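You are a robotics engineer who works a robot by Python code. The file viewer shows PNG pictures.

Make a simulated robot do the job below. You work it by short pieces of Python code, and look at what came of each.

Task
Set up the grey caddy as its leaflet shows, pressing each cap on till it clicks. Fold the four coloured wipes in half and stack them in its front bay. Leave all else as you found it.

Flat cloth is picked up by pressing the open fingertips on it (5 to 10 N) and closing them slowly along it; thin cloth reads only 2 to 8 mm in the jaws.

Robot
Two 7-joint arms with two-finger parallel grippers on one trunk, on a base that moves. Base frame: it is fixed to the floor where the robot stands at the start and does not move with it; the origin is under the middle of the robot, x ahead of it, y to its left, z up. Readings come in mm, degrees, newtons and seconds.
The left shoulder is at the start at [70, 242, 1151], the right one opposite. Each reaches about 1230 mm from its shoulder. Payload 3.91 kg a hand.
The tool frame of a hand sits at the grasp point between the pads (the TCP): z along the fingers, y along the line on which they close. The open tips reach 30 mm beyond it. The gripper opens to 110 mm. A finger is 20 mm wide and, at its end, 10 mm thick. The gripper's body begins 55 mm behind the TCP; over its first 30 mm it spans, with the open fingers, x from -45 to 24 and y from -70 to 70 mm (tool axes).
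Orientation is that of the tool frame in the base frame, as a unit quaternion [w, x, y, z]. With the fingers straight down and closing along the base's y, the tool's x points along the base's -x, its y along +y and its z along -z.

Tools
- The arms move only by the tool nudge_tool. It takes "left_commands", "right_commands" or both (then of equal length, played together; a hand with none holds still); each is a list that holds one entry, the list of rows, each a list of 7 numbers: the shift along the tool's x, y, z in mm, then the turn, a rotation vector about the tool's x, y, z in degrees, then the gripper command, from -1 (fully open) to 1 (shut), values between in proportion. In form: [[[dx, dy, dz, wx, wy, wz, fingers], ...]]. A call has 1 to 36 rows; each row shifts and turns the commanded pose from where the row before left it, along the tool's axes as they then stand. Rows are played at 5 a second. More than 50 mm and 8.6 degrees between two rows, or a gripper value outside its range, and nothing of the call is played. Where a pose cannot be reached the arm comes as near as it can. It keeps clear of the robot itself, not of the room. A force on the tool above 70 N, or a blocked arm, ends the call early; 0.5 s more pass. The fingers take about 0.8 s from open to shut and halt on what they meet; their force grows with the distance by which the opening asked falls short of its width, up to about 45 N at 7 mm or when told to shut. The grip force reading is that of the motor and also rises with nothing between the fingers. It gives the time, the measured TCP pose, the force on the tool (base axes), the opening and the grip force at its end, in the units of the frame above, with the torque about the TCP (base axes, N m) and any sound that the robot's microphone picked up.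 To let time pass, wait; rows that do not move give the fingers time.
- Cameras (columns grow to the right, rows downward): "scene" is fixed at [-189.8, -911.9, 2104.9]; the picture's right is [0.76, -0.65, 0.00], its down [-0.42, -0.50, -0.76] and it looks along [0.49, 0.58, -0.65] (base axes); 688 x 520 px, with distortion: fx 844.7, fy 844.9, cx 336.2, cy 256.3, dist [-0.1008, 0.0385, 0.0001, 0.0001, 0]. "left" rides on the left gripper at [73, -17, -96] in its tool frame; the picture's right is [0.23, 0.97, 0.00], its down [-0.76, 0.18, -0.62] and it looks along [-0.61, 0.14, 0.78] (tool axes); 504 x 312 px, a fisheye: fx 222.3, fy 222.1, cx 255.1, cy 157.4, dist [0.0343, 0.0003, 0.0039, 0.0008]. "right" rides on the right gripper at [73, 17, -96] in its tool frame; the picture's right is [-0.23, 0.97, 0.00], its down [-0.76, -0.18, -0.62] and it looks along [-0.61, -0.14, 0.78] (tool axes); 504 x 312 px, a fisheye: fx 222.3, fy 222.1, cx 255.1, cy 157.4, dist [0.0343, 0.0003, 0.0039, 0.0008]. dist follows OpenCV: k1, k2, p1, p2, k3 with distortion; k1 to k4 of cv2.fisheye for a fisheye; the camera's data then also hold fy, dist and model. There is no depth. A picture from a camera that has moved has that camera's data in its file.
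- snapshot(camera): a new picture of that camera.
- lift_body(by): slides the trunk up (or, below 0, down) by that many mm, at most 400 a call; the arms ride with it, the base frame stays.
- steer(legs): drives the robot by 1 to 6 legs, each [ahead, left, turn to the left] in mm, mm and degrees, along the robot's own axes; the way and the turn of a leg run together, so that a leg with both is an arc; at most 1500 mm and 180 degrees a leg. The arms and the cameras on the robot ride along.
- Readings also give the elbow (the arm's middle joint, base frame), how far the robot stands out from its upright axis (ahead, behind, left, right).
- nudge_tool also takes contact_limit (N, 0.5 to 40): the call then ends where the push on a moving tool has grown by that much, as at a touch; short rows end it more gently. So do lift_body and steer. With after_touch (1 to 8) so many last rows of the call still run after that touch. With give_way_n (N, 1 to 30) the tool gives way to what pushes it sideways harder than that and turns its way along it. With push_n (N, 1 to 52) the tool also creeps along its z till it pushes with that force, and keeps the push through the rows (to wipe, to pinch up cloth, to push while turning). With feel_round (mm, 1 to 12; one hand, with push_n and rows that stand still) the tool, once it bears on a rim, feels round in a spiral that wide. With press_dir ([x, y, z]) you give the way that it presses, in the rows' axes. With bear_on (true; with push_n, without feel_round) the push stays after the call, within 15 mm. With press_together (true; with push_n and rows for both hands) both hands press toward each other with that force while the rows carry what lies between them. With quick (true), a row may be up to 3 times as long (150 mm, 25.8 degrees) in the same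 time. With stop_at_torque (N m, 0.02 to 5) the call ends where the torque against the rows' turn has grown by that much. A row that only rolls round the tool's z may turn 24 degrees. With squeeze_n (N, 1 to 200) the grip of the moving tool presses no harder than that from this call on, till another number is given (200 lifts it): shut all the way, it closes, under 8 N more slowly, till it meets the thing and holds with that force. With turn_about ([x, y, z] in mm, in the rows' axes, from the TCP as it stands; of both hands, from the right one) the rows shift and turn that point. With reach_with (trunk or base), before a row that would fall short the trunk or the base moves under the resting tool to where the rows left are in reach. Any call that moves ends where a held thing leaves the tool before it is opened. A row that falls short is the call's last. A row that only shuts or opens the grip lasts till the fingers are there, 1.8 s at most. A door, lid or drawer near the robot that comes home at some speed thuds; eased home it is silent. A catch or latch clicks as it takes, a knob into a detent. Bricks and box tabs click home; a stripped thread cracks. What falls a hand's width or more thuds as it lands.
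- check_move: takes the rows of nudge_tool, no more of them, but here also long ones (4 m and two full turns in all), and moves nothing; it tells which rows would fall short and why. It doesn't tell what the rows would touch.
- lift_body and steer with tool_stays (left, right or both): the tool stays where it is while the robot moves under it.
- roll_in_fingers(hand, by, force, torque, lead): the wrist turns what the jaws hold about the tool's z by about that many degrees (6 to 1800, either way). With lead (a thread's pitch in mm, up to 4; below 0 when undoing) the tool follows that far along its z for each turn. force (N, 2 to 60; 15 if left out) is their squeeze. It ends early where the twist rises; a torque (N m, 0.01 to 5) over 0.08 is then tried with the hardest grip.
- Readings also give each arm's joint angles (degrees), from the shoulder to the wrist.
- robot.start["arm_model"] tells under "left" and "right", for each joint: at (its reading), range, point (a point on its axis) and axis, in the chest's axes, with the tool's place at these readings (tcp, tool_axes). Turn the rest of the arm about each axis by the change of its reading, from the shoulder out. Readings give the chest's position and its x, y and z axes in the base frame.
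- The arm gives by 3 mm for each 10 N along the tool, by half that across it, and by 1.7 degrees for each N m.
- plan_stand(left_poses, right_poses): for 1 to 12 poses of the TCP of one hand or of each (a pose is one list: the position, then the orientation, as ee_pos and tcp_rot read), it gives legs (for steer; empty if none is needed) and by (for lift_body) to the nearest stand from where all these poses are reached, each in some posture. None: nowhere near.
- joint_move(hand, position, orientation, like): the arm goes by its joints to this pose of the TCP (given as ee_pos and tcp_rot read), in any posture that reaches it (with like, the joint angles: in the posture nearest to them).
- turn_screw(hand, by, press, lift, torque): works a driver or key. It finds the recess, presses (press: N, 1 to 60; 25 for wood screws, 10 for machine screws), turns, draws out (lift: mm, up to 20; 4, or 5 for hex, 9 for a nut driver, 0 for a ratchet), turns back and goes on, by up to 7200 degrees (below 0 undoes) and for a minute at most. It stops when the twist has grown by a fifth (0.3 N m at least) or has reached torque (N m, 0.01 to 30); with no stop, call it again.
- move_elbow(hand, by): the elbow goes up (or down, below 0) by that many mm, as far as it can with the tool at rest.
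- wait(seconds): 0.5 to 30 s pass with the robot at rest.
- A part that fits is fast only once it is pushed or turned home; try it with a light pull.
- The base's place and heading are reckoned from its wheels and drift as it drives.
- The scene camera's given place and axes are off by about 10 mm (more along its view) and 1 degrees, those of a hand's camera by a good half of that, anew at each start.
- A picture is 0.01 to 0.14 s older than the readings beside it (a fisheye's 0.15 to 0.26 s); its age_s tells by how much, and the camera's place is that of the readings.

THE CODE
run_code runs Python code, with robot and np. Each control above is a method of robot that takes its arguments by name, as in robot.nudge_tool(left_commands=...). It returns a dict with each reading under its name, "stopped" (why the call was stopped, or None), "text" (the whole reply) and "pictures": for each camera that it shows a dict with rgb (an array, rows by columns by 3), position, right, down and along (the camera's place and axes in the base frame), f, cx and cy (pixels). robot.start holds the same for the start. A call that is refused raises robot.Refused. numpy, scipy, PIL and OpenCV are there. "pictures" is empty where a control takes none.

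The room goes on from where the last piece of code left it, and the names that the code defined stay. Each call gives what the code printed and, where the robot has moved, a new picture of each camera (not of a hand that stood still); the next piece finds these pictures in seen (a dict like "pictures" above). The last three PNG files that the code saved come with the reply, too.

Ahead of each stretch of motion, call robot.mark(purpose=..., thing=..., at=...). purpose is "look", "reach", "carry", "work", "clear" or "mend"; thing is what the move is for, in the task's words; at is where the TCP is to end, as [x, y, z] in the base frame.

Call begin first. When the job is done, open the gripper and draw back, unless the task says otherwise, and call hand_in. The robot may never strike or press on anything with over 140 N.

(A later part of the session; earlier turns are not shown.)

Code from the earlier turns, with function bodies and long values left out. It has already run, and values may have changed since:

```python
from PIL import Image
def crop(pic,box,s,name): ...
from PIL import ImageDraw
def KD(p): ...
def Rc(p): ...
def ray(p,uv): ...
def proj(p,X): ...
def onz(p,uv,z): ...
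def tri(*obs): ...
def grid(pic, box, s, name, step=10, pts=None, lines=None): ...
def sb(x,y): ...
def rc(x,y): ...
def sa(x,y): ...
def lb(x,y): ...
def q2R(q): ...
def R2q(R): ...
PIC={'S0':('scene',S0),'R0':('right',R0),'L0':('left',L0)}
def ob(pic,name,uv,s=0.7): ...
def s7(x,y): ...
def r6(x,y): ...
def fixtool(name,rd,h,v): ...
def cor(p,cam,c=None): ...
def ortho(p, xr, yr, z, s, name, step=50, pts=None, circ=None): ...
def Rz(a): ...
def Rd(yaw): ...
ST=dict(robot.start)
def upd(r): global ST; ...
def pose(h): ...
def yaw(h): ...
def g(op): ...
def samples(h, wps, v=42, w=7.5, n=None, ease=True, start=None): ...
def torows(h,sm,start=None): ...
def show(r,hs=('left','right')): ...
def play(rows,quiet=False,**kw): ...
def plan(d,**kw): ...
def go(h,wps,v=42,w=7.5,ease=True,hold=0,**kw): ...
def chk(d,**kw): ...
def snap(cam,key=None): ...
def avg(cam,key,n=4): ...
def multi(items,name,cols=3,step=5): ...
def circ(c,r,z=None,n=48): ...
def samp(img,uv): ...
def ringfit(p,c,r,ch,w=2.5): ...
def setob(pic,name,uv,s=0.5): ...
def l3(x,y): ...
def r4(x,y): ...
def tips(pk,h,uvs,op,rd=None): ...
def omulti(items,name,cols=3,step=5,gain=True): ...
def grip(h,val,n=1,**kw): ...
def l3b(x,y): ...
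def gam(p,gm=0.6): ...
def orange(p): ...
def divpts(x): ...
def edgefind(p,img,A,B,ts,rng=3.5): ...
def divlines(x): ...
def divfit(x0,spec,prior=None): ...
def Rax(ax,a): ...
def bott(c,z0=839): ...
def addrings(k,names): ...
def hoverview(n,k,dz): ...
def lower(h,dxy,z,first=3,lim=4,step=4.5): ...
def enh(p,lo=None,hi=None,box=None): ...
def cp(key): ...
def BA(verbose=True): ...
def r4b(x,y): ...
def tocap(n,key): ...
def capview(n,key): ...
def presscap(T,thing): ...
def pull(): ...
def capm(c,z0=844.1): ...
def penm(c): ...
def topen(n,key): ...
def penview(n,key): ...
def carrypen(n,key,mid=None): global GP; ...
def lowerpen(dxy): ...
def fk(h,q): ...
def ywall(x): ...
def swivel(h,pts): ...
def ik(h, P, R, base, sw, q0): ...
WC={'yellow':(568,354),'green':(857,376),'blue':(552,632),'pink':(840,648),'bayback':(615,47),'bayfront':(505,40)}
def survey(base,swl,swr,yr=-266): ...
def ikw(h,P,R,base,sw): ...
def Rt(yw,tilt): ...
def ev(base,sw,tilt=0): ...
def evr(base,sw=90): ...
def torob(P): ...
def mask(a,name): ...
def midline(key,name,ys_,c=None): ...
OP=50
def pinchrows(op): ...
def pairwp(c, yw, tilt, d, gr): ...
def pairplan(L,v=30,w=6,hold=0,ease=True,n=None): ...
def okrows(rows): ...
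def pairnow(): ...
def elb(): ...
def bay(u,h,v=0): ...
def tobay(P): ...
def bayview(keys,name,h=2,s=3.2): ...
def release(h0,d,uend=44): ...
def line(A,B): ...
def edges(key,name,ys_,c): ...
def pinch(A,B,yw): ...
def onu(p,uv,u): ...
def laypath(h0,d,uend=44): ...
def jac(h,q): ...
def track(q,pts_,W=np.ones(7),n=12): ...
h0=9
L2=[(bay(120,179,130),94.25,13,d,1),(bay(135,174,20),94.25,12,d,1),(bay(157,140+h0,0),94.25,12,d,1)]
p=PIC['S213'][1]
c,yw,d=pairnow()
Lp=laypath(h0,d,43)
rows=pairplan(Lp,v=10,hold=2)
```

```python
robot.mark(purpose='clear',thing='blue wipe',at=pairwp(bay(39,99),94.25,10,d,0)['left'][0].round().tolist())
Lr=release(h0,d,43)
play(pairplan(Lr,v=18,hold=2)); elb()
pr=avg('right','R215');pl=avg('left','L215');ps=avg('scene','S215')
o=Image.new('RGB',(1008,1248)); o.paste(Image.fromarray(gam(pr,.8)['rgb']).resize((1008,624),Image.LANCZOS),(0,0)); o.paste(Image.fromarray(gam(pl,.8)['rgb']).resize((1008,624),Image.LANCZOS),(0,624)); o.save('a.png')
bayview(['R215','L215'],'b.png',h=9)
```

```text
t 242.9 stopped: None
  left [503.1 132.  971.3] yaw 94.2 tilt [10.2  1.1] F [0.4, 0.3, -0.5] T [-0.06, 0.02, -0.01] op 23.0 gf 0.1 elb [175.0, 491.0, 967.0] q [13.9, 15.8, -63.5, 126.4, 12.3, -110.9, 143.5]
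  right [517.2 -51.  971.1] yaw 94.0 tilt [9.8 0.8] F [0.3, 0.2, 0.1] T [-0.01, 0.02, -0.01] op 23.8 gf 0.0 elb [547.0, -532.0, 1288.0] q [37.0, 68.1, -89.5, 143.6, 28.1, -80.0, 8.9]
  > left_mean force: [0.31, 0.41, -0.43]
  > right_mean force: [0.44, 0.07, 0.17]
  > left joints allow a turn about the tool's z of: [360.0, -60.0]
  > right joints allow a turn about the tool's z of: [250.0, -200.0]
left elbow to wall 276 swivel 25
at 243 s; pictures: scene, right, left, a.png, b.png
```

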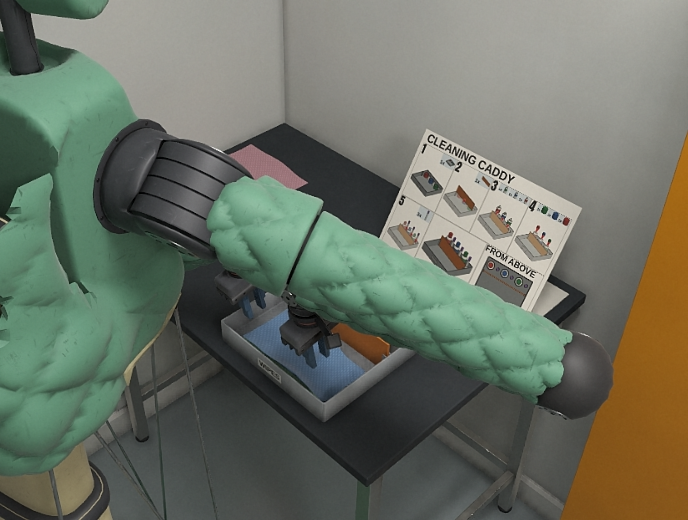

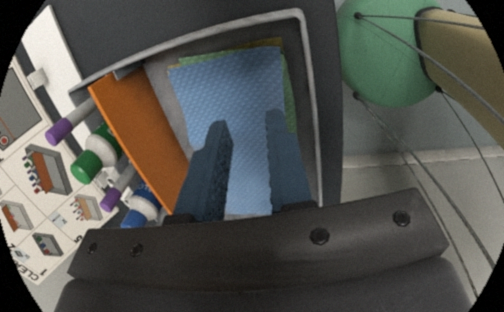

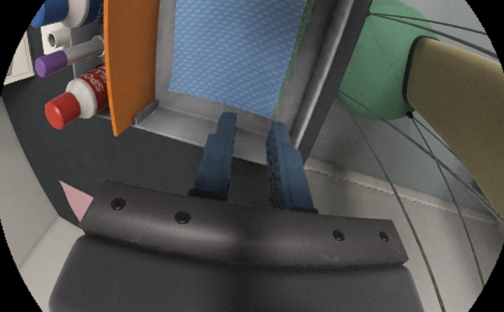

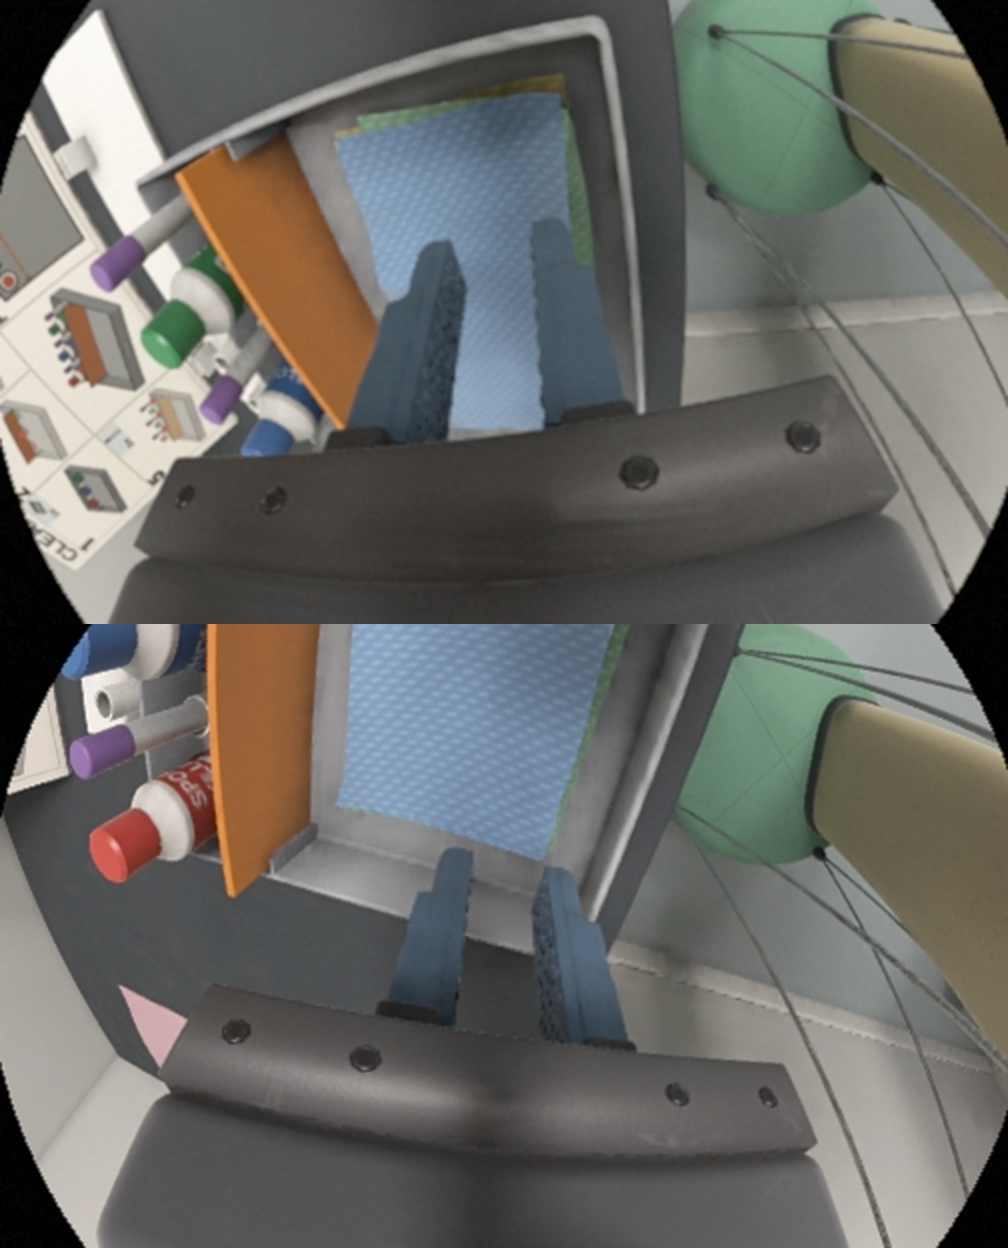

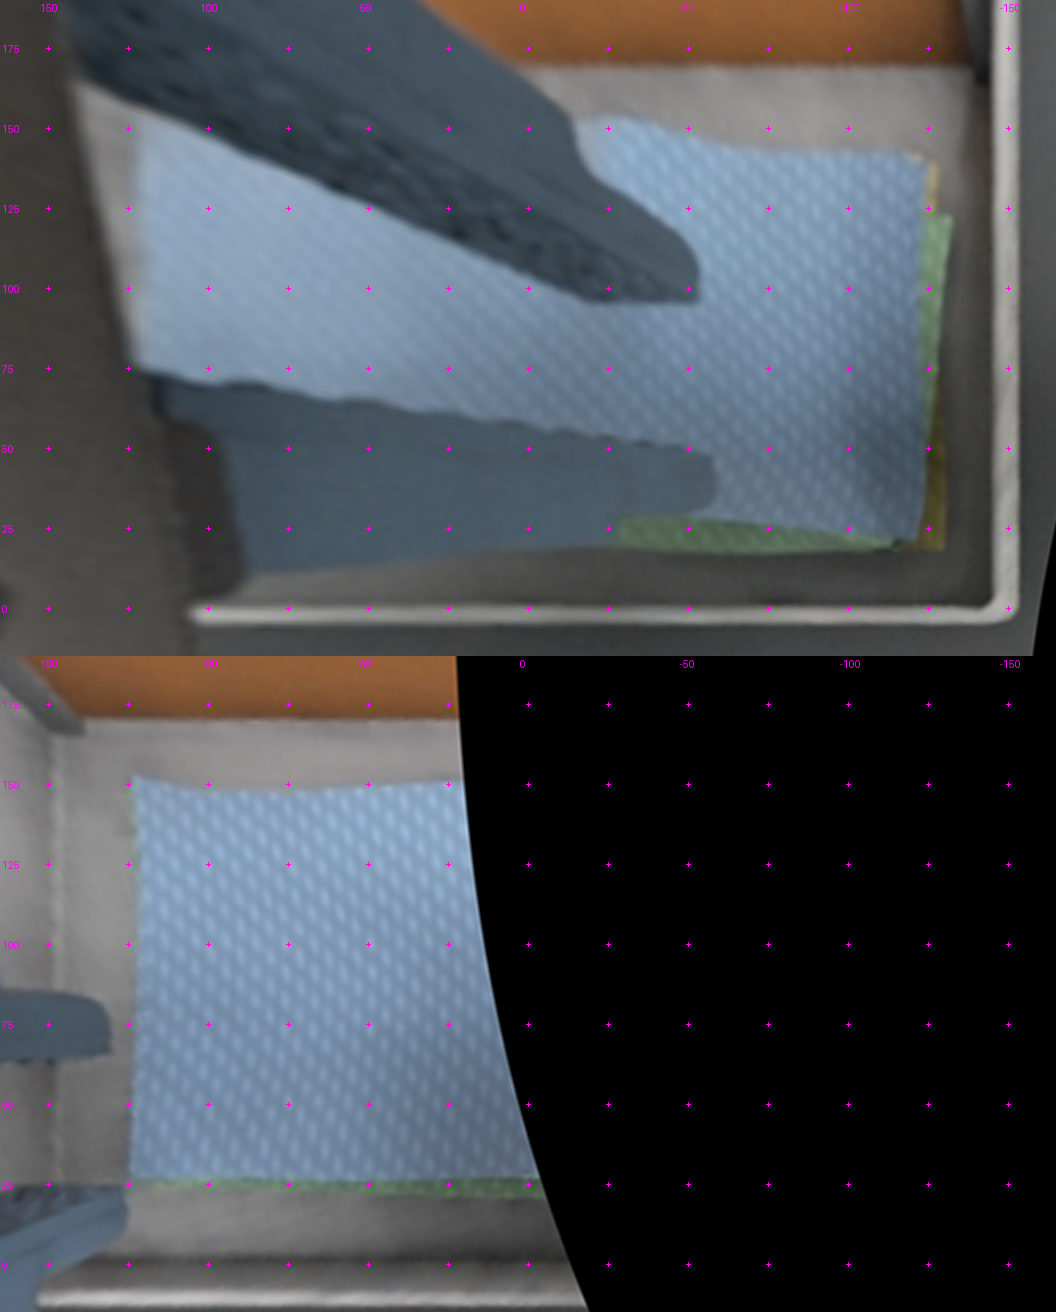

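```python
for k in('R212','L212','S210'):
    edges(k,'pink',(530,540,556,580,620,650,700,720,738,755,765),WC['pink'])
ims=[]
for k in('R212','L212','S210'):
    a,xs,ys=ortho(cp(k),(690,990),(495,795),840.5,1.5,None)
    ims.append(Image.fromarray(a)); m=mask(a,'pink')
    for x in(730,780,840,900,950):
        kk=np.where(m[np.argmin(abs(xs-x))])[0]
        if len(kk): print(k,x,ys[kk[-1]],ys[kk[0]])
o=Image.new('RGB',(ims[0].width*3,ims[0].height))
for i,im in enumerate(ims): o.paste(im,(i*im.width,0))
o.save('a.png')
A=(838.5,738);B=(840,555)
c,yw,d=line(A,B)
L=[(bay(55,112,130),94.2,12,d,g(40)),(np.array([600,340,955.]),93.5,10,d,g(OP)),(np.array([760,540,935.]),92,5,d,g(OP)),(c+[-6,-8,885],yw,0,d,g(OP)),(c+[0,0,847],yw,0,d,g(OP))]
rows=pairplan(L,v=40,hold=2)
okrows(rows)
q=track(ST['left_joint angles'],[(pairwp(*l)['left'][0],pairwp(*l)['left'][1]) for l in L])
```

```text
R212
[[530.   710.5  957.5  834.   247.  ]
 [540.   711.5  966.   838.75 254.5 ]
 [556.   713.5  965.5  839.5  252.  ]
 [580.   715.   965.   840.   250.  ]
 [620.   724.   970.   847.   246.  ]
 [650.   738.5  971.5  855.   233.  ]
 [700.   767.   967.5  867.25 200.5 ]
 [720.   778.   964.5  871.25 186.5 ]
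 [738.   787.5  963.   875.25 175.5 ]
 [755.   796.5  963.   879.75 166.5 ]
 [765.   803.   961.5  882.25 158.5 ]]
L212
[[556.   715.   726.5  720.75  11.5 ]
 [580.   717.   965.5  841.25 248.5 ]
 [620.   717.   969.   843.   252.  ]
 [650.   715.5  970.5  843.   255.  ]
 [700.   716.5  966.5  841.5  250.  ]
 [720.   715.5  964.5  840.   249.  ]
 [738.   714.   963.5  838.75 249.5 ]
 [755.   710.5  962.   836.25 251.5 ]
 [765.   708.5  961.5  835.   253.  ]]
S210
[[530.   882.   959.5  920.75  77.5 ]
 [540.   884.5  963.   923.75  78.5 ]
 [556.   890.   962.5  926.25  72.5 ]
 [580.   895.5  963.5  929.5   68.  ]
 [620.   898.   967.   932.5   69.  ]
 [650.   893.   969.5  931.25  76.5 ]
 [700.   882.   965.   923.5   83.  ]
 [720.   880.   962.5  921.25  82.5 ]
 [738.   879.5  961.   920.25  81.5 ]
 [755.   877.5  960.   918.75  82.5 ]
 [765.   882.   960.   921.    78.  ]]
R212 730 525.0000000000153 633.0000000000092
R212 780 525.0000000000153 724.3333333333374
R212 840 518.3333333333491 776.3333333333344
R212 900 522.3333333333488 773.0000000000013
R212 950 525.666666666682 778.3333333333343
L212 730 557.0000000000135 776.3333333333344
L212 780 563.6666666666798 776.3333333333344
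L212 840 569.6666666666795 777.000000000001
L212 900 574.3333333333459 775.0000000000011
L212 950 577.0000000000124 779.6666666666675
S210 900 521.0000000000156 771.0000000000014
S210 950 524.3333333333487 775.6666666666678
23 every row is in reach
[509. 263. 984.] [  14.   28.  -54.  132.   21. -106.  138.] sw 36 wall 173
[589. 431. 985.] [ 18.  38. -42. 123.  36. -98. 126.] sw 49 wall 86
[754. 631. 965.] [ 34.  36. -39.  91.  46. -93. 104.] sw 53 wall 70
[832. 730. 915.] [ 44.  30. -42.  64.  47. -89.  88.] sw 52 wall 99
[838. 738. 877.] [ 44.  28. -42.  58.  46. -85.  86.] sw 52 wall 113
at 243 s; pictures: scene, a.png
```

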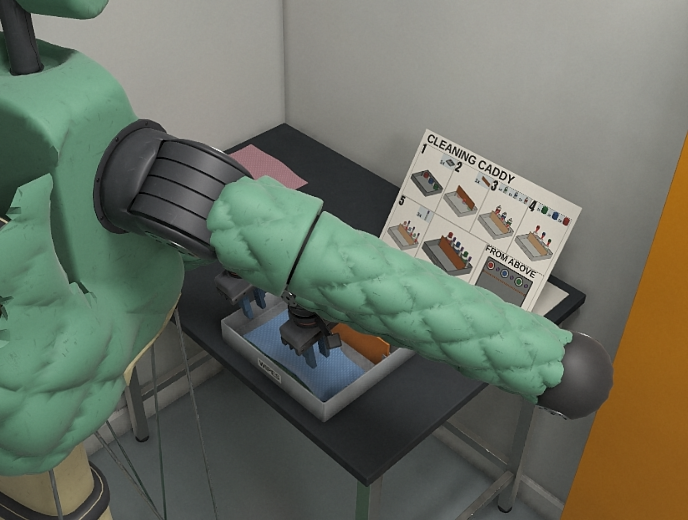

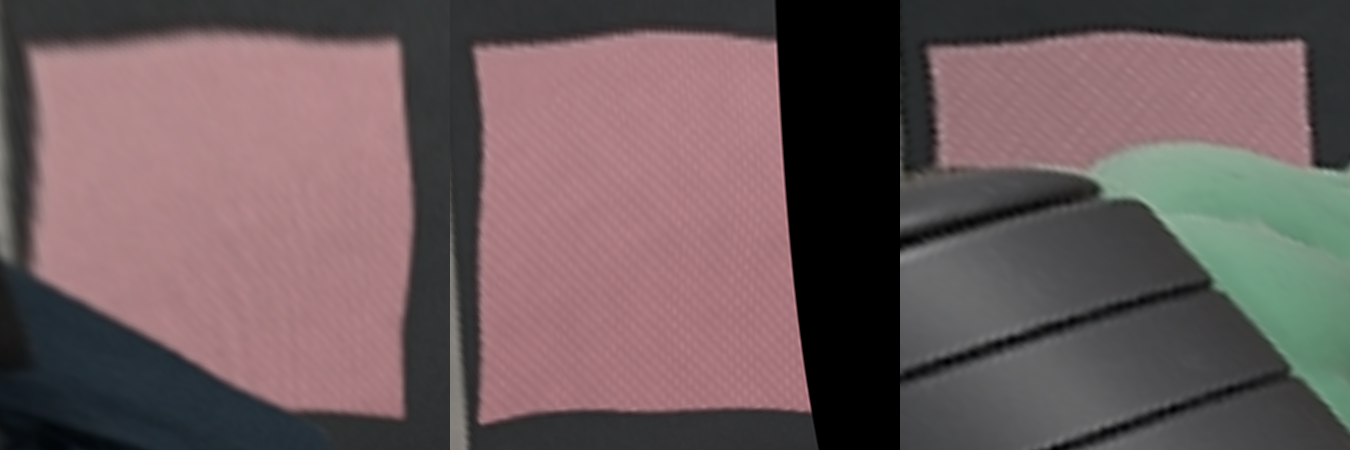

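```python
La=[(bay(52,108,60),94.2,13,d,g(32)),(np.array([562,215,955.]),94,18,d,g(OP))]
q=track(ST['left_joint angles'],[(pairwp(*l)['left'][0],pairwp(*l)['left'][1]) for l in La])
print('from tucked')
Lb=[(np.array([625,350,953.]),93.3,13,d,g(OP)),(np.array([765,545,935.]),92,5,d,g(OP)),(c+[-6,-8,885],yw,0,d,g(OP)),(c+[0,0,847],yw,0,d,g(OP))]
q=track([-4.4, 10.8, -29.8, 130.1, 1.9, -101.2, 106.8],[(pairwp(*l)['left'][0],pairwp(*l)['left'][1]) for l in Lb])
print('back')
Lc=[(c+[0,0,900],yw,2,d,1),(c+[-10,-15,965],yw,7,d,1),(np.array([740,500,1015.]),92.5,12,d,1),(np.array([620,330,1020.]),94,13,d,1),(bay(120,183,130),94.25,13,d,1),(bay(135,178,20),94.25,12,d,1),(bay(157,153,0),94.25,12,d,1)]
q=track(q,[(pairwp(*l)['left'][0],pairwp(*l)['left'][1]) for l in Lc])
print(bay(173,0,150),bay(0,0,150),bay(240,0,150))
```

```text
[511. 193. 980.] [  14.   22.  -60.  130.   15. -108.  141.] sw 30 wall 228
[546. 306. 984.] [ 15.  32. -52. 130.  20. -98. 136.] sw 41 wall 140
from tucked
[613. 441. 982.] [   5.   15.  -18.  121.   16. -107.   99.] sw 18 wall 287
[759. 636. 965.] [  25.   18.  -14.   90.   24. -105.   86.] sw 24 wall 208
[832. 730. 915.] [ 37.  18. -16.  64.  24. -97.  76.] sw 26 wall 189
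[838. 738. 877.] [ 37.  17. -17.  58.  24. -92.  75.] sw 26 wall 194
back
[837. 738. 930.] [ 37.  18. -15.  65.  25. -96.  76.] sw 26 wall 184
[825. 723. 995.] [  34.   19.  -13.   76.   26. -100.   78.] sw 25 wall 178
[ 730.  591. 1044.] [  22.   18.  -12.  104.   24. -109.   90.] sw 22 wall 217
[ 607.  421. 1049.] [   8.   13.  -19.  126.   17. -116.  102.] sw 17 wall 291
[ 573.  267. 1055.] [   6.    6.  -33.  131.    5. -120.  111.] sw 10 wall 372
[ 597.  159. 1050.] [   8.   -2.  -42.  124.   -1. -120.  116.] sw 5 wall 442
[ 620.  141. 1025.] [   8.   -3.  -43.  119.   -2. -116.  117.] sw 4 wall 452
[638.31 200.58 843.  ] [465.79 187.76 843.  ] [705.13 205.55 843.  ]
at 243 s; pictures: none, as the robot has not moved
```

```python
robot.mark(purpose='reach',thing='pink wipe',at=[838,738,877])
rows=pairplan(La,v=36,hold=0)
if okrows(rows):
    play(rows); elb()
    r=upd(robot.move_elbow(hand='left',by=-70)); show(r,('left',)); elb()
    pr=avg('right','R216'); bayview(['R216'],'b.png',h=10)
    q=track(ST['left_joint angles'],[(pairwp(*l)['left'][0],pairwp(*l)['left'][1]) for l in Lb+Lc])
```

```text
7 every row is in reach
t 245.0 stopped: None
  left [546.  306.8 982.5] yaw 94.2 tilt [17.2  1. ] F [0.2, 0.3, -0.4] T [-0.06, -0.02, -0.02] op 48.2 gf 0.1 elb [129.0, 627.0, 1023.0] q [15.3, 31.7, -52.0, 130.0, 20.2, -98.0, 136.1]
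  right [558.9 123.2 983.9] yaw 94.1 tilt [17.8  1.2] F [0.4, 0.1, 0.4] T [-0.01, 0.04, -0.01] op 50.8 gf 0.0 elb [633.0, -363.0, 1182.0] q [43.4, 45.3, -87.8, 135.7, 27.1, -96.1, 14.0]
  > left joints allow a turn about the tool's z of: [360.0, -80.0]
  > right joints allow a turn about the tool's z of: [230.0, -230.0]
left elbow to wall 137 swivel 41
t 246.5 stopped: None
  left [546.  305.9 982.8] yaw 94.1 tilt [17.4  1. ] F [0.3, 0.5, -0.5] T [-0.1, -0.01, -0.02] op 48.2 gf 0.0 elb [65.0, 479.0, 955.0] q [0.6, 17.5, -34.9, 130.0, 8.3, -103.0, 115.4]
left elbow to wall 280 swivel 19
[613. 441. 982.] [   8.   22.  -24.  121.   22. -104.  107.] sw 28 wall 221
[759. 636. 965.] [  26.   24.  -21.   90.   31. -102.   92.] sw 33 wall 163
[832. 730. 915.] [ 38.  22. -23.  64.  31. -95.  80.] sw 34 wall 159
[838. 738. 877.] [ 39.  20. -24.  58.  30. -91.  78.] sw 34 wall 168
[837. 738. 930.] [ 38.  22. -23.  65.  32. -94.  80.] sw 34 wall 155
[825. 723. 995.] [ 36.  24. -20.  76.  33. -98.  83.] sw 33 wall 142
[ 730.  591. 1044.] [  23.   24.  -18.  104.   32. -105.   97.] sw 31 wall 164
[ 607.  421. 1049.] [  11.   21.  -24.  126.   24. -113.  111.] sw 26 wall 224
[ 573.  267. 1055.] [  10.   12.  -38.  131.   13. -118.  120.] sw 18 wall 310
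[ 597.  159. 1050.] [  12.    3.  -47.  124.    6. -120.  125.] sw 13 wall 388
[ 620.  141. 1025.] [  13.    2.  -48.  119.    5. -116.  125.] sw 13 wall 399
at 247 s; pictures: scene, right, left, b.png
```

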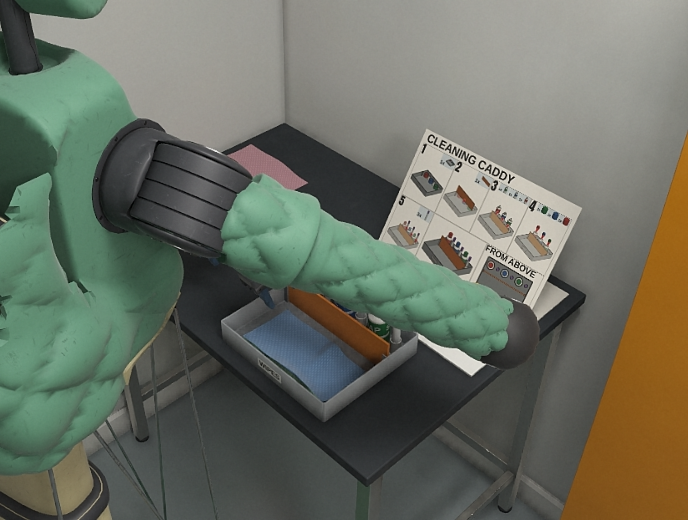

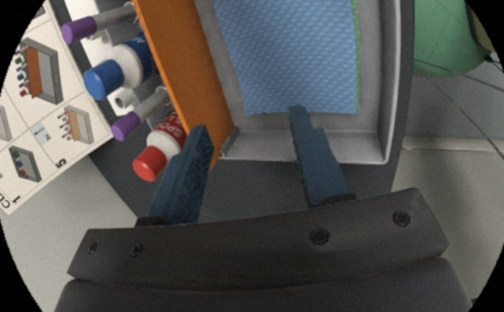

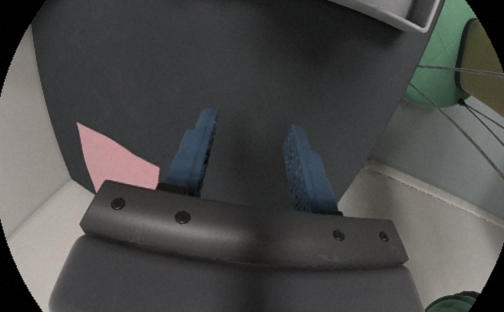

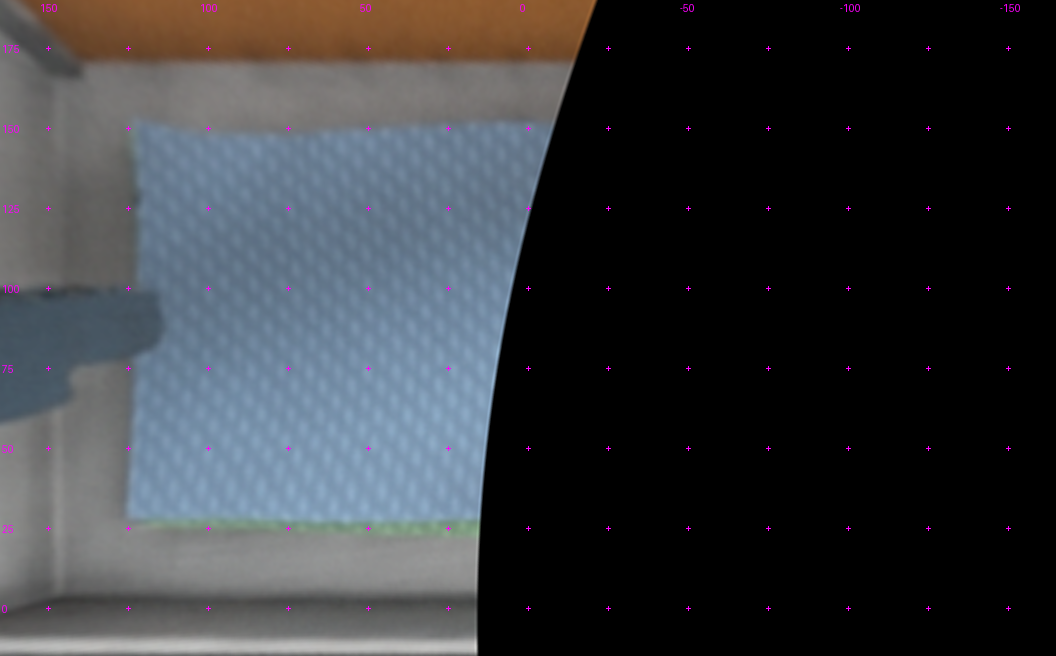

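```python
A=(837.5,739);B=(839,555.5)
c,yw,d=line(A,B)
Lb=[(np.array([622,350,953.]),93.3,14,d,g(OP)),(np.array([765,545,935.]),92,6,d,g(OP)),(c+[-6,-8,885],yw,0.5,d,g(OP)),(c+[0,0,847],yw,0,d,g(OP))]
rows=pairplan(Lb,v=40,hold=2)
if okrows(rows):
    play(rows); elb()
    avg('right','R220');avg('left','L220');avg('scene','S220')
    edges('R220','pink',(530,540,556,570,585),WC['pink'])
    edges('L220','pink',(680,700,720,739,755,765),WC['pink'])
    ims=[]
    for k in('R220','L220'):
        a,xs,ys=ortho(cp(k),(690,990),(495,805),840.5,2,None)
        im=Image.fromarray(a); dr=ImageDraw.Draw(im)
        for P in(A,B):
            i=np.argmin(abs(xs-P[0]));j=np.argmin(abs(ys-P[1])); dr.ellipse([j-3,i-3,j+3,i+3],fill=(255,0,0))
        ims.append(im); m=mask(a,'pink')
        for x in(730,780,840,900,950):
            kk=np.where(m[np.argmin(abs(xs-x))])[0]
            if len(kk): print(k,x,ys[kk[-1]],ys[kk[0]])
    o=Image.new('RGB',(ims[0].width*2,ims[0].height)); o.paste(ims[0],(0,0)); o.paste(ims[1],(ims[0].width,0)); o.save('a.png')
    bayview(['S220'],'b.png',h=10)
```

```text
18 every row is in reach
t 251.1 stopped: None
  left [836.6 741.1 877.7] yaw 90.6 tilt [0.1 0.1] F [0.3, 0.5, -0.3] T [-0.09, 0.04, 0.0] op 48.2 gf 0.2 elb [340.0, 616.0, 1094.0] q [37.9, 20.6, -23.1, 60.7, 29.4, -91.3, 79.2]
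  right [837.6 555.9 875.7] yaw 90.5 tilt [-0.1 -0.4] F [0.4, 0.1, 0.4] T [-0.01, 0.04, -0.02] op 50.8 gf 0.1 elb [646.0, 96.0, 1182.0] q [55.8, -3.4, -74.4, 49.7, 52.6, -80.2, -18.8]
  > left_mean force: [0.3, 0.49, -0.39]
  > right_mean force: [0.45, 0.15, 0.35]
  > left joints allow a turn about the tool's z of: [260.0, -130.0]
  > right joints allow a turn about the tool's z of: [200.0, -150.0]
left elbow to wall 163 swivel 33
R220
[[530.   712.5  960.5  836.5  248.  ]
 [540.   713.5  962.   837.75 248.5 ]
 [556.   715.5  962.   838.75 246.5 ]
 [570.   717.   962.5  839.75 245.5 ]
 [585.   718.   963.   840.5  245.  ]]
L220
[[680.   717.   968.5  842.75 251.5 ]
 [700.   716.5  966.   841.25 249.5 ]
 [720.   716.5  963.5  840.   247.  ]
 [739.   714.   962.   838.   248.  ]
 [755.   711.5  961.   836.25 249.5 ]
 [765.   709.5  961.   835.25 251.5 ]]
R220 730 527.5 651.0
R220 780 527.0 599.5
R220 840 521.5 650.0
R220 900 525.0 650.5
R220 950 529.0 617.0
L220 730 604.5 775.0
L220 780 632.0 753.5
L220 840 656.0 775.0
L220 900 667.5 772.0
L220 950 669.0 777.5
at 251 s; pictures: scene, right, left, a.png, b.png
```

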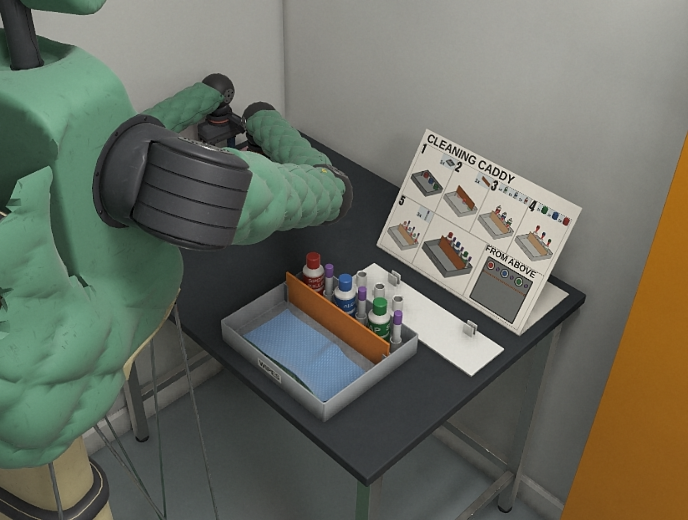

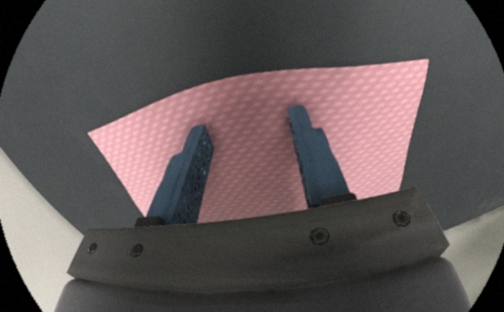

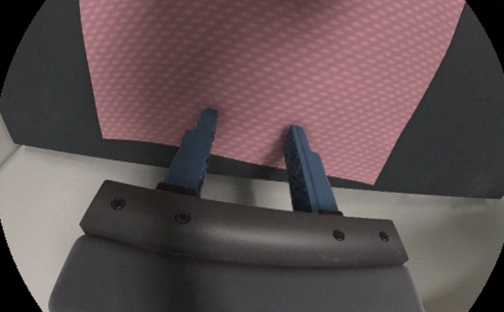

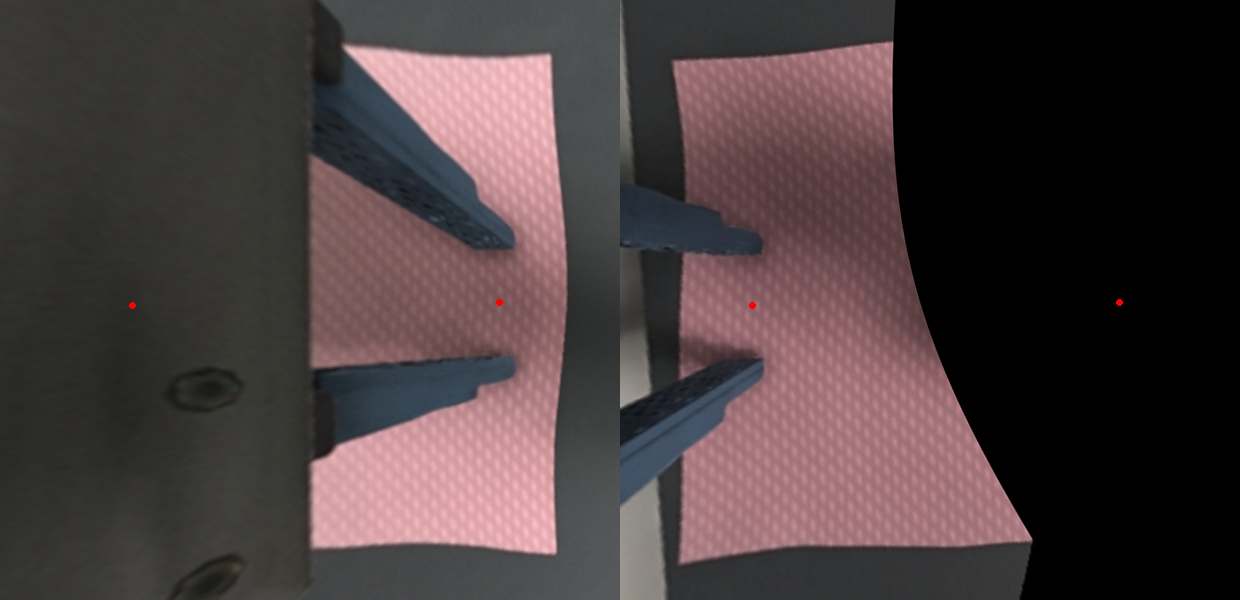

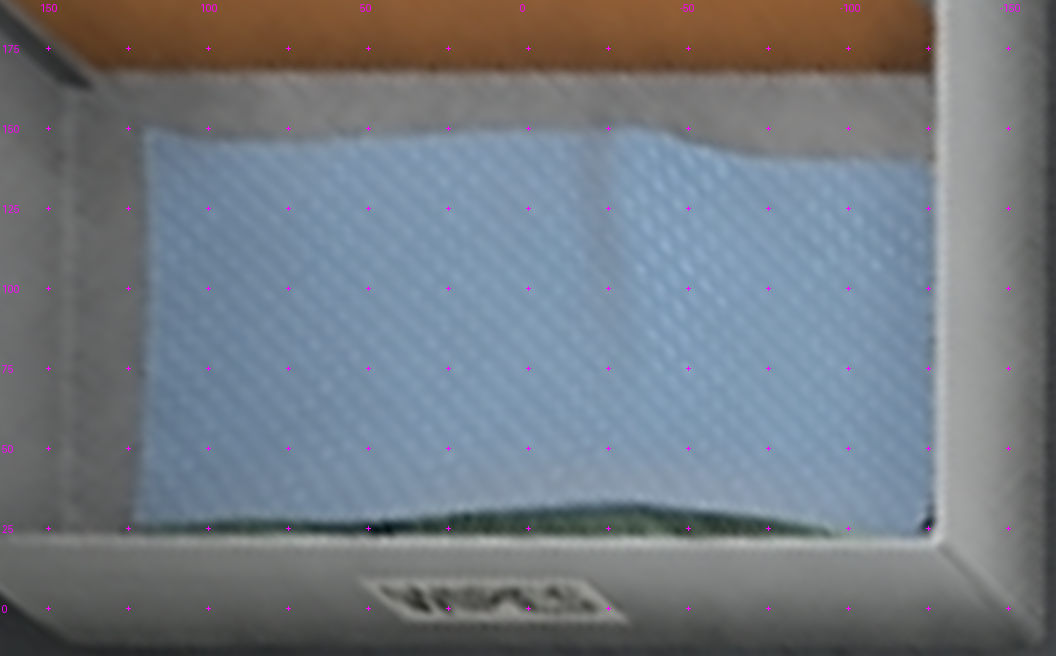

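```python
A=(837,740);B=(838.5,556.3)
c,yw,d=line(A,B); print(c,yw,d)
robot.mark(purpose='work',thing='pink wipe',at=[837,740,871])
r=pinch(A,B,yw)
def both(n):
    pr=avg('right','R%d'%n);pl=avg('left','L%d'%n)
    o=Image.new('RGB',(1008,1248)); o.paste(Image.fromarray(gam(pr,.8)['rgb']).resize((1008,624),Image.LANCZOS),(0,0)); o.paste(Image.fromarray(gam(pl,.8)['rgb']).resize((1008,624),Image.LANCZOS),(0,624)); o.save('a.png')
both(221)
```

```text
[837.75 648.15   0.  ] 90.46783755711915 91.85306200666369
t 256.7 stopped: None
  left [837.1 740.7 871.2] yaw 90.3 tilt [0.2 0. ] F [0.8, 0.0, 7.5] T [-0.08, 0.05, 0.0] op 1.8 gf 44.6 elb [343.0, 613.0, 1094.0] q [38.1, 20.2, -23.1, 59.3, 29.3, -90.5, 78.4]
  right [838.4 556.1 871.3] yaw 90.4 tilt [-0.2 -0. ] F [-1.2, 0.4, 7.8] T [-0.02, 0.09, -0.03] op 1.8 gf 45.3 elb [643.0, 99.0, 1181.0] q [55.5, -3.8, -74.1, 48.6, 52.4, -79.4, -19.4]
  > left_mean force: [0.02, 0.18, 6.74]
  > right_mean force: [-0.46, 0.02, 6.65]
  > left joints allow a turn about the tool's z of: [260.0, -130.0]
  > right joints allow a turn about the tool's z of: [200.0, -150.0]
at 257 s; pictures: scene, right, left, a.png
```

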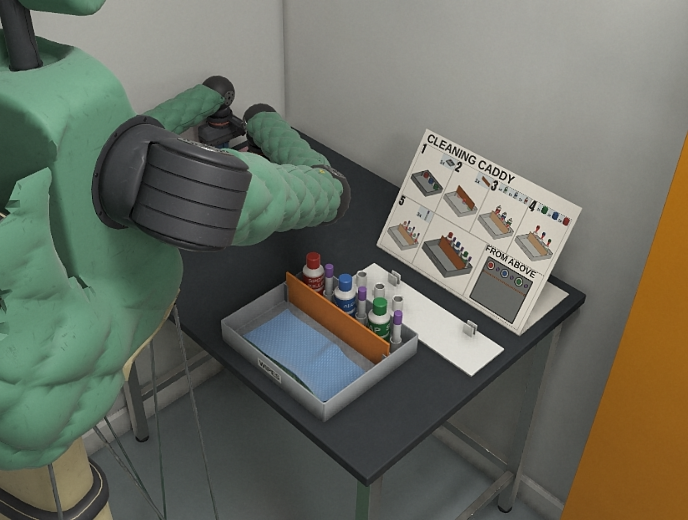

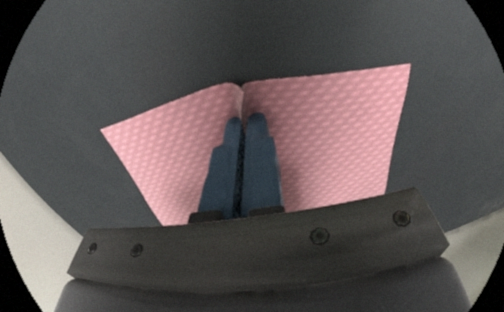

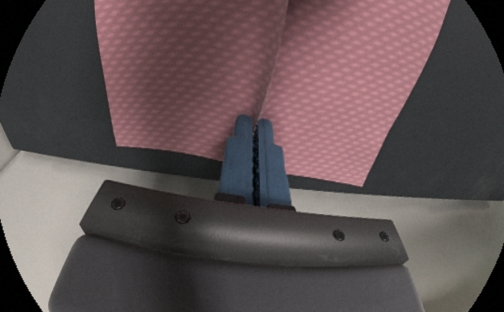

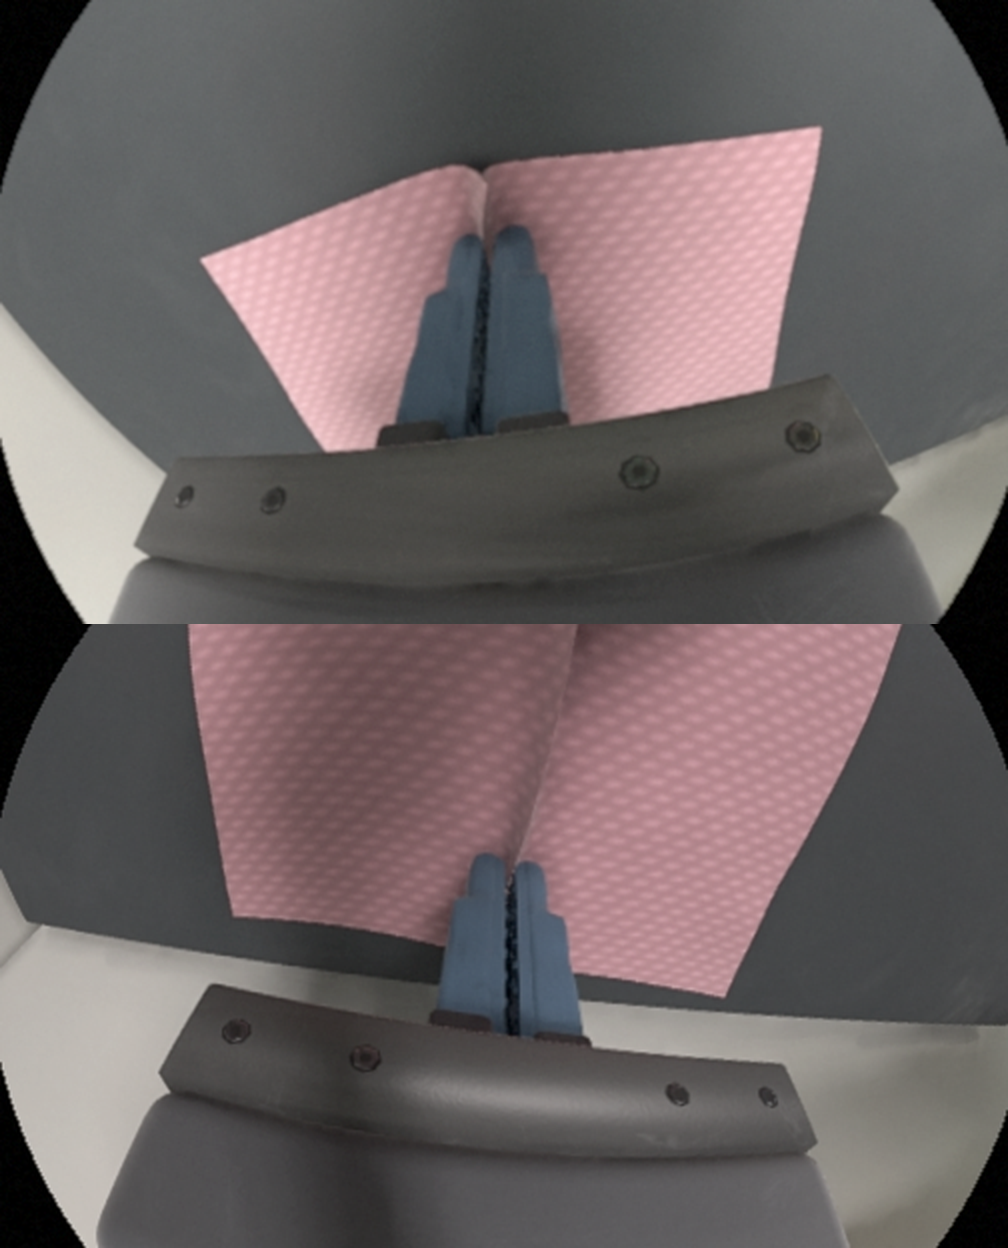

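```python
c,yw,d=pairnow(); print(c,yw,d)
d+=0.5
L=[(c+[0,0,60],yw,2,d,1),(c+[-6,-10,125],yw+.3,9,d,1),(np.array([745,535,1012.]),92.3,17,d,1)]
h0=13
L2=[(np.array([600,375,1022.]),94,18,d,1),(bay(120,181,150),94.25,15,d,1),(bay(135,177,20),94.25,13,d,1),(bay(157,140+h0,0),94.25,12,d,1)]
q=track(ST['left_joint angles'],[(pairwp(*l)['left'][0],pairwp(*l)['left'][1]) for l in L+L2])
rows=pairplan(L,v=22,hold=2)
if okrows(rows):
    robot.mark(purpose='work',thing='pink wipe',at=pairwp(*L[-1])['left'][0].round().tolist())
    play(rows); elb(); both(222)
print(pairnow())
```

```text
[837.75 648.4  841.25] 90.35082440542539 92.30201367949186
[836. 741. 931.] [ 38.  22. -22.  65.  31. -95.  79.] sw 33 wall 156
[826. 731. 996.] [ 35.  24. -18.  76.  33. -96.  82.] sw 32 wall 144
[ 733.  627. 1041.] [  22.   25.  -15.  103.   32. -100.   93.] sw 31 wall 157
[ 584.  467. 1051.] [   7.   24.  -18.  129.   24. -107.  107.] sw 28 wall 206
[ 571.  289. 1053.] [   8.   13.  -35.  132.   11. -116.  117.] sw 17 wall 307
[ 596.  160. 1049.] [  11.    3.  -46.  125.    4. -119.  122.] sw 11 wall 399
[ 620.  142. 1025.] [  11.    1.  -46.  119.    4. -116.  123.] sw 10 wall 412
16 every row is in reach
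t 260.1 stopped: None
  left [ 733.1  627.4 1040.3] yaw 92.3 tilt [16.4  0.3] F [0.4, -1.2, -0.7] T [-0.12, 0.03, -0.02] op 1.8 gf 45.5 elb [209.0, 615.0, 1032.0] q [22.0, 25.1, -15.2, 104.0, 31.1, -100.0, 93.9]
  right [ 739.8  441.3 1039.2] yaw 92.1 tilt [16.7  1. ] F [0.3, 1.8, 0.3] T [0.04, 0.09, 0.0] op 1.8 gf 45.2 elb [706.0, -67.0, 1195.0] q [57.3, 15.1, -78.0, 97.4, 41.3, -96.7, 3.4]
  > left_mean force: [0.35, -1.32, -0.62]
  > right_mean force: [0.2, 1.58, 0.18]
  > left joints allow a turn about the tool's z of: [290.0, -110.0]
  > right joints allow a turn about the tool's z of: [200.0, -190.0]
left elbow to wall 155 swivel 31
(array([ 745.11,  534.71, 1011.03]), np.float64(92.12580780185553), np.float64(92.9371327800828))
at 260 s; pictures: scene, right, left, a.png
```

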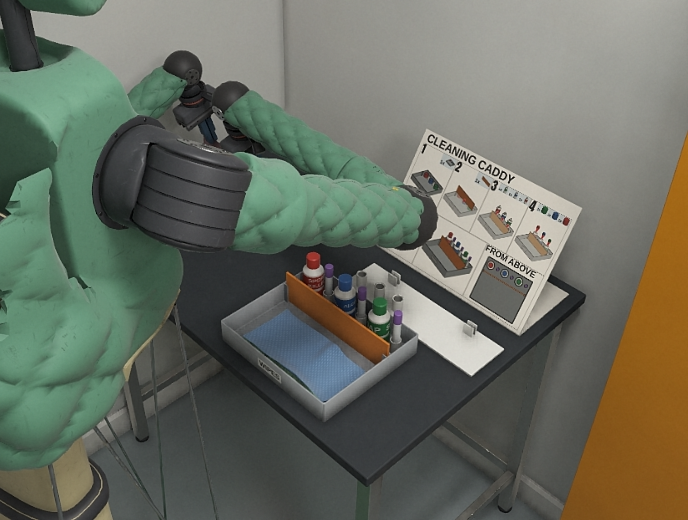

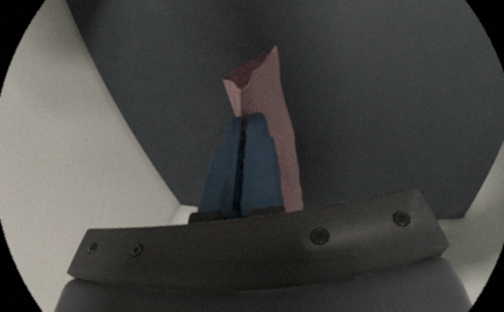

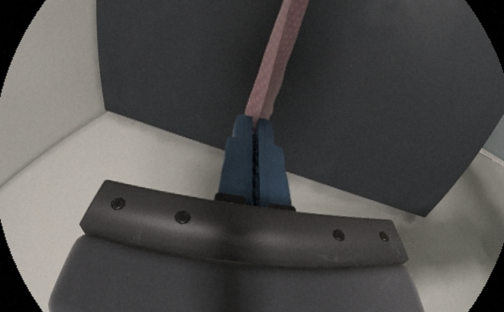

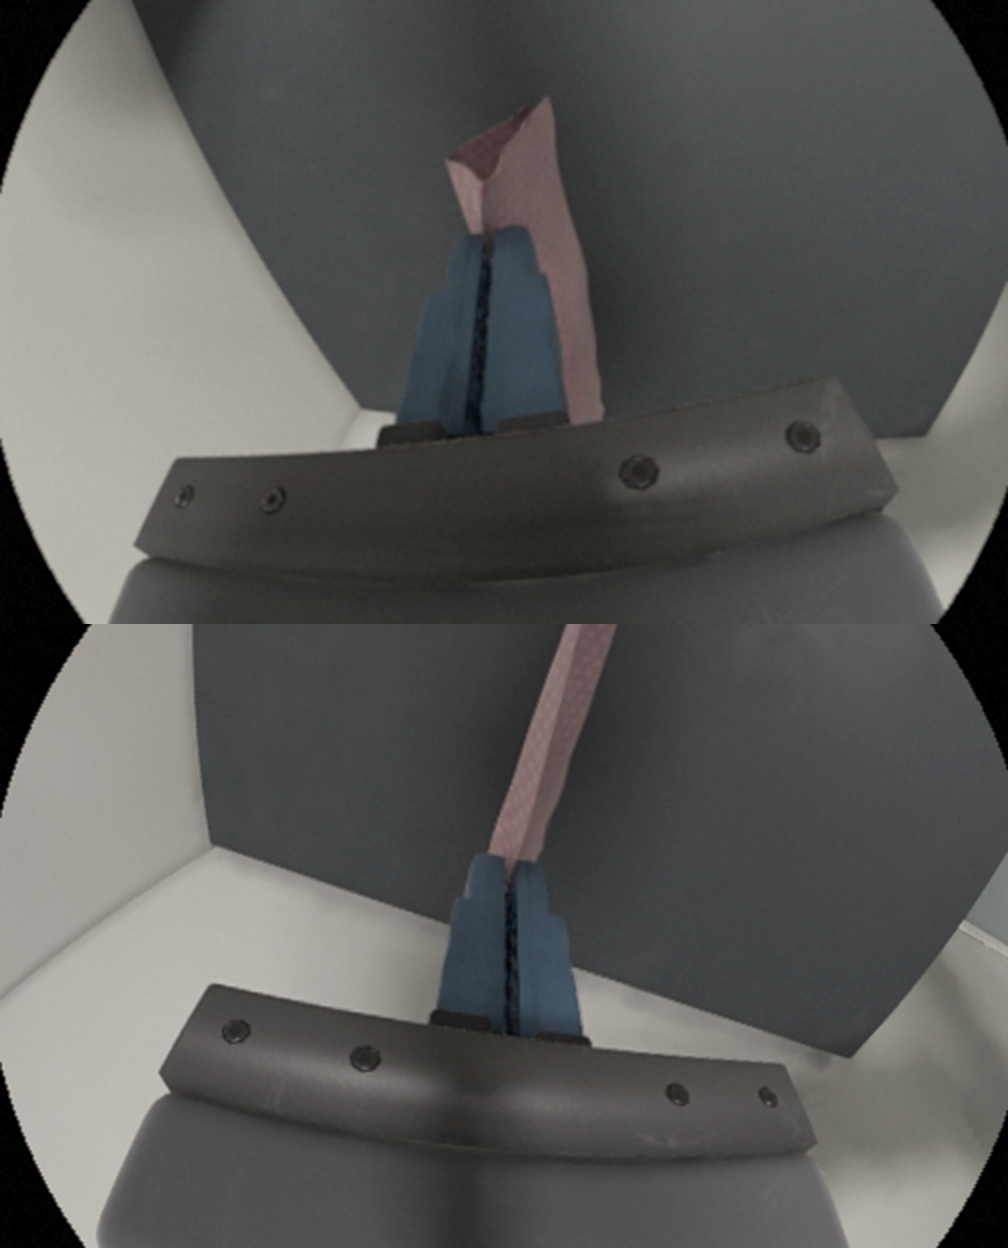

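```python
c,yw,d=pairnow(); d+=0.3
L2=[(np.array([600,375,1022.]),94,18,d,1),(bay(120,181,150),94.25,15,d,1),(bay(135,177,20),94.25,13,d,1),(bay(155,140+h0,-1),94.25,12,d,1)]
rows=pairplan(L2,v=26,hold=3)
if okrows(rows):
    robot.mark(purpose='carry',thing='pink wipe',at=pairwp(*laypath(h0,d,41)[-1])['left'][0].round().tolist())
    play(rows); elb(); both(223)
    p=avg('scene','S223'); Image.fromarray(gam(p,.8)['rgb'][250:430,210:430]).resize((1100,900),Image.LANCZOS).save('b.png')
    bayview(['R223','L223'],'c.png',h=10)
print(pairnow(), tobay(pairnow()[0]))
```

```text
27 every row is in reach
t 265.9 stopped: None
  left [ 619.   138.7 1023.2] yaw 94.2 tilt [12.1  0.8] F [0.5, -2.9, -0.2] T [-0.17, 0.0, -0.03] op 1.8 gf 45.1 elb [265.1, 462.0, 984.0] q [21.7, 9.3, -56.9, 119.3, 16.3, -112.9, 138.1]
  right [ 633.9  -47.5 1027. ] yaw 94.6 tilt [12.   1.2] F [0.2, 3.3, -0.2] T [0.09, 0.06, 0.0] op 1.8 gf 44.4 elb [562.0, -537.0, 1328.0] q [44.5, 70.6, -80.7, 139.2, 41.7, -78.8, -1.5]
  > left_mean force: [0.73, -2.91, -0.27]
  > right_mean force: [0.3, 3.27, -0.26]
  > left joints allow a turn about the tool's z of: [360.0, -60.0]
  > right joints allow a turn about the tool's z of: [180.0, -180.0]
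left elbow to wall 312 swivel 26
(array([632.76,  46.14, 995.78]), np.float64(94.55031884210717), np.float64(93.31958268621268)) [156.02  -3.61 152.78]
at 267 s; pictures: scene, right, left, a.png, b.png, c.png
```

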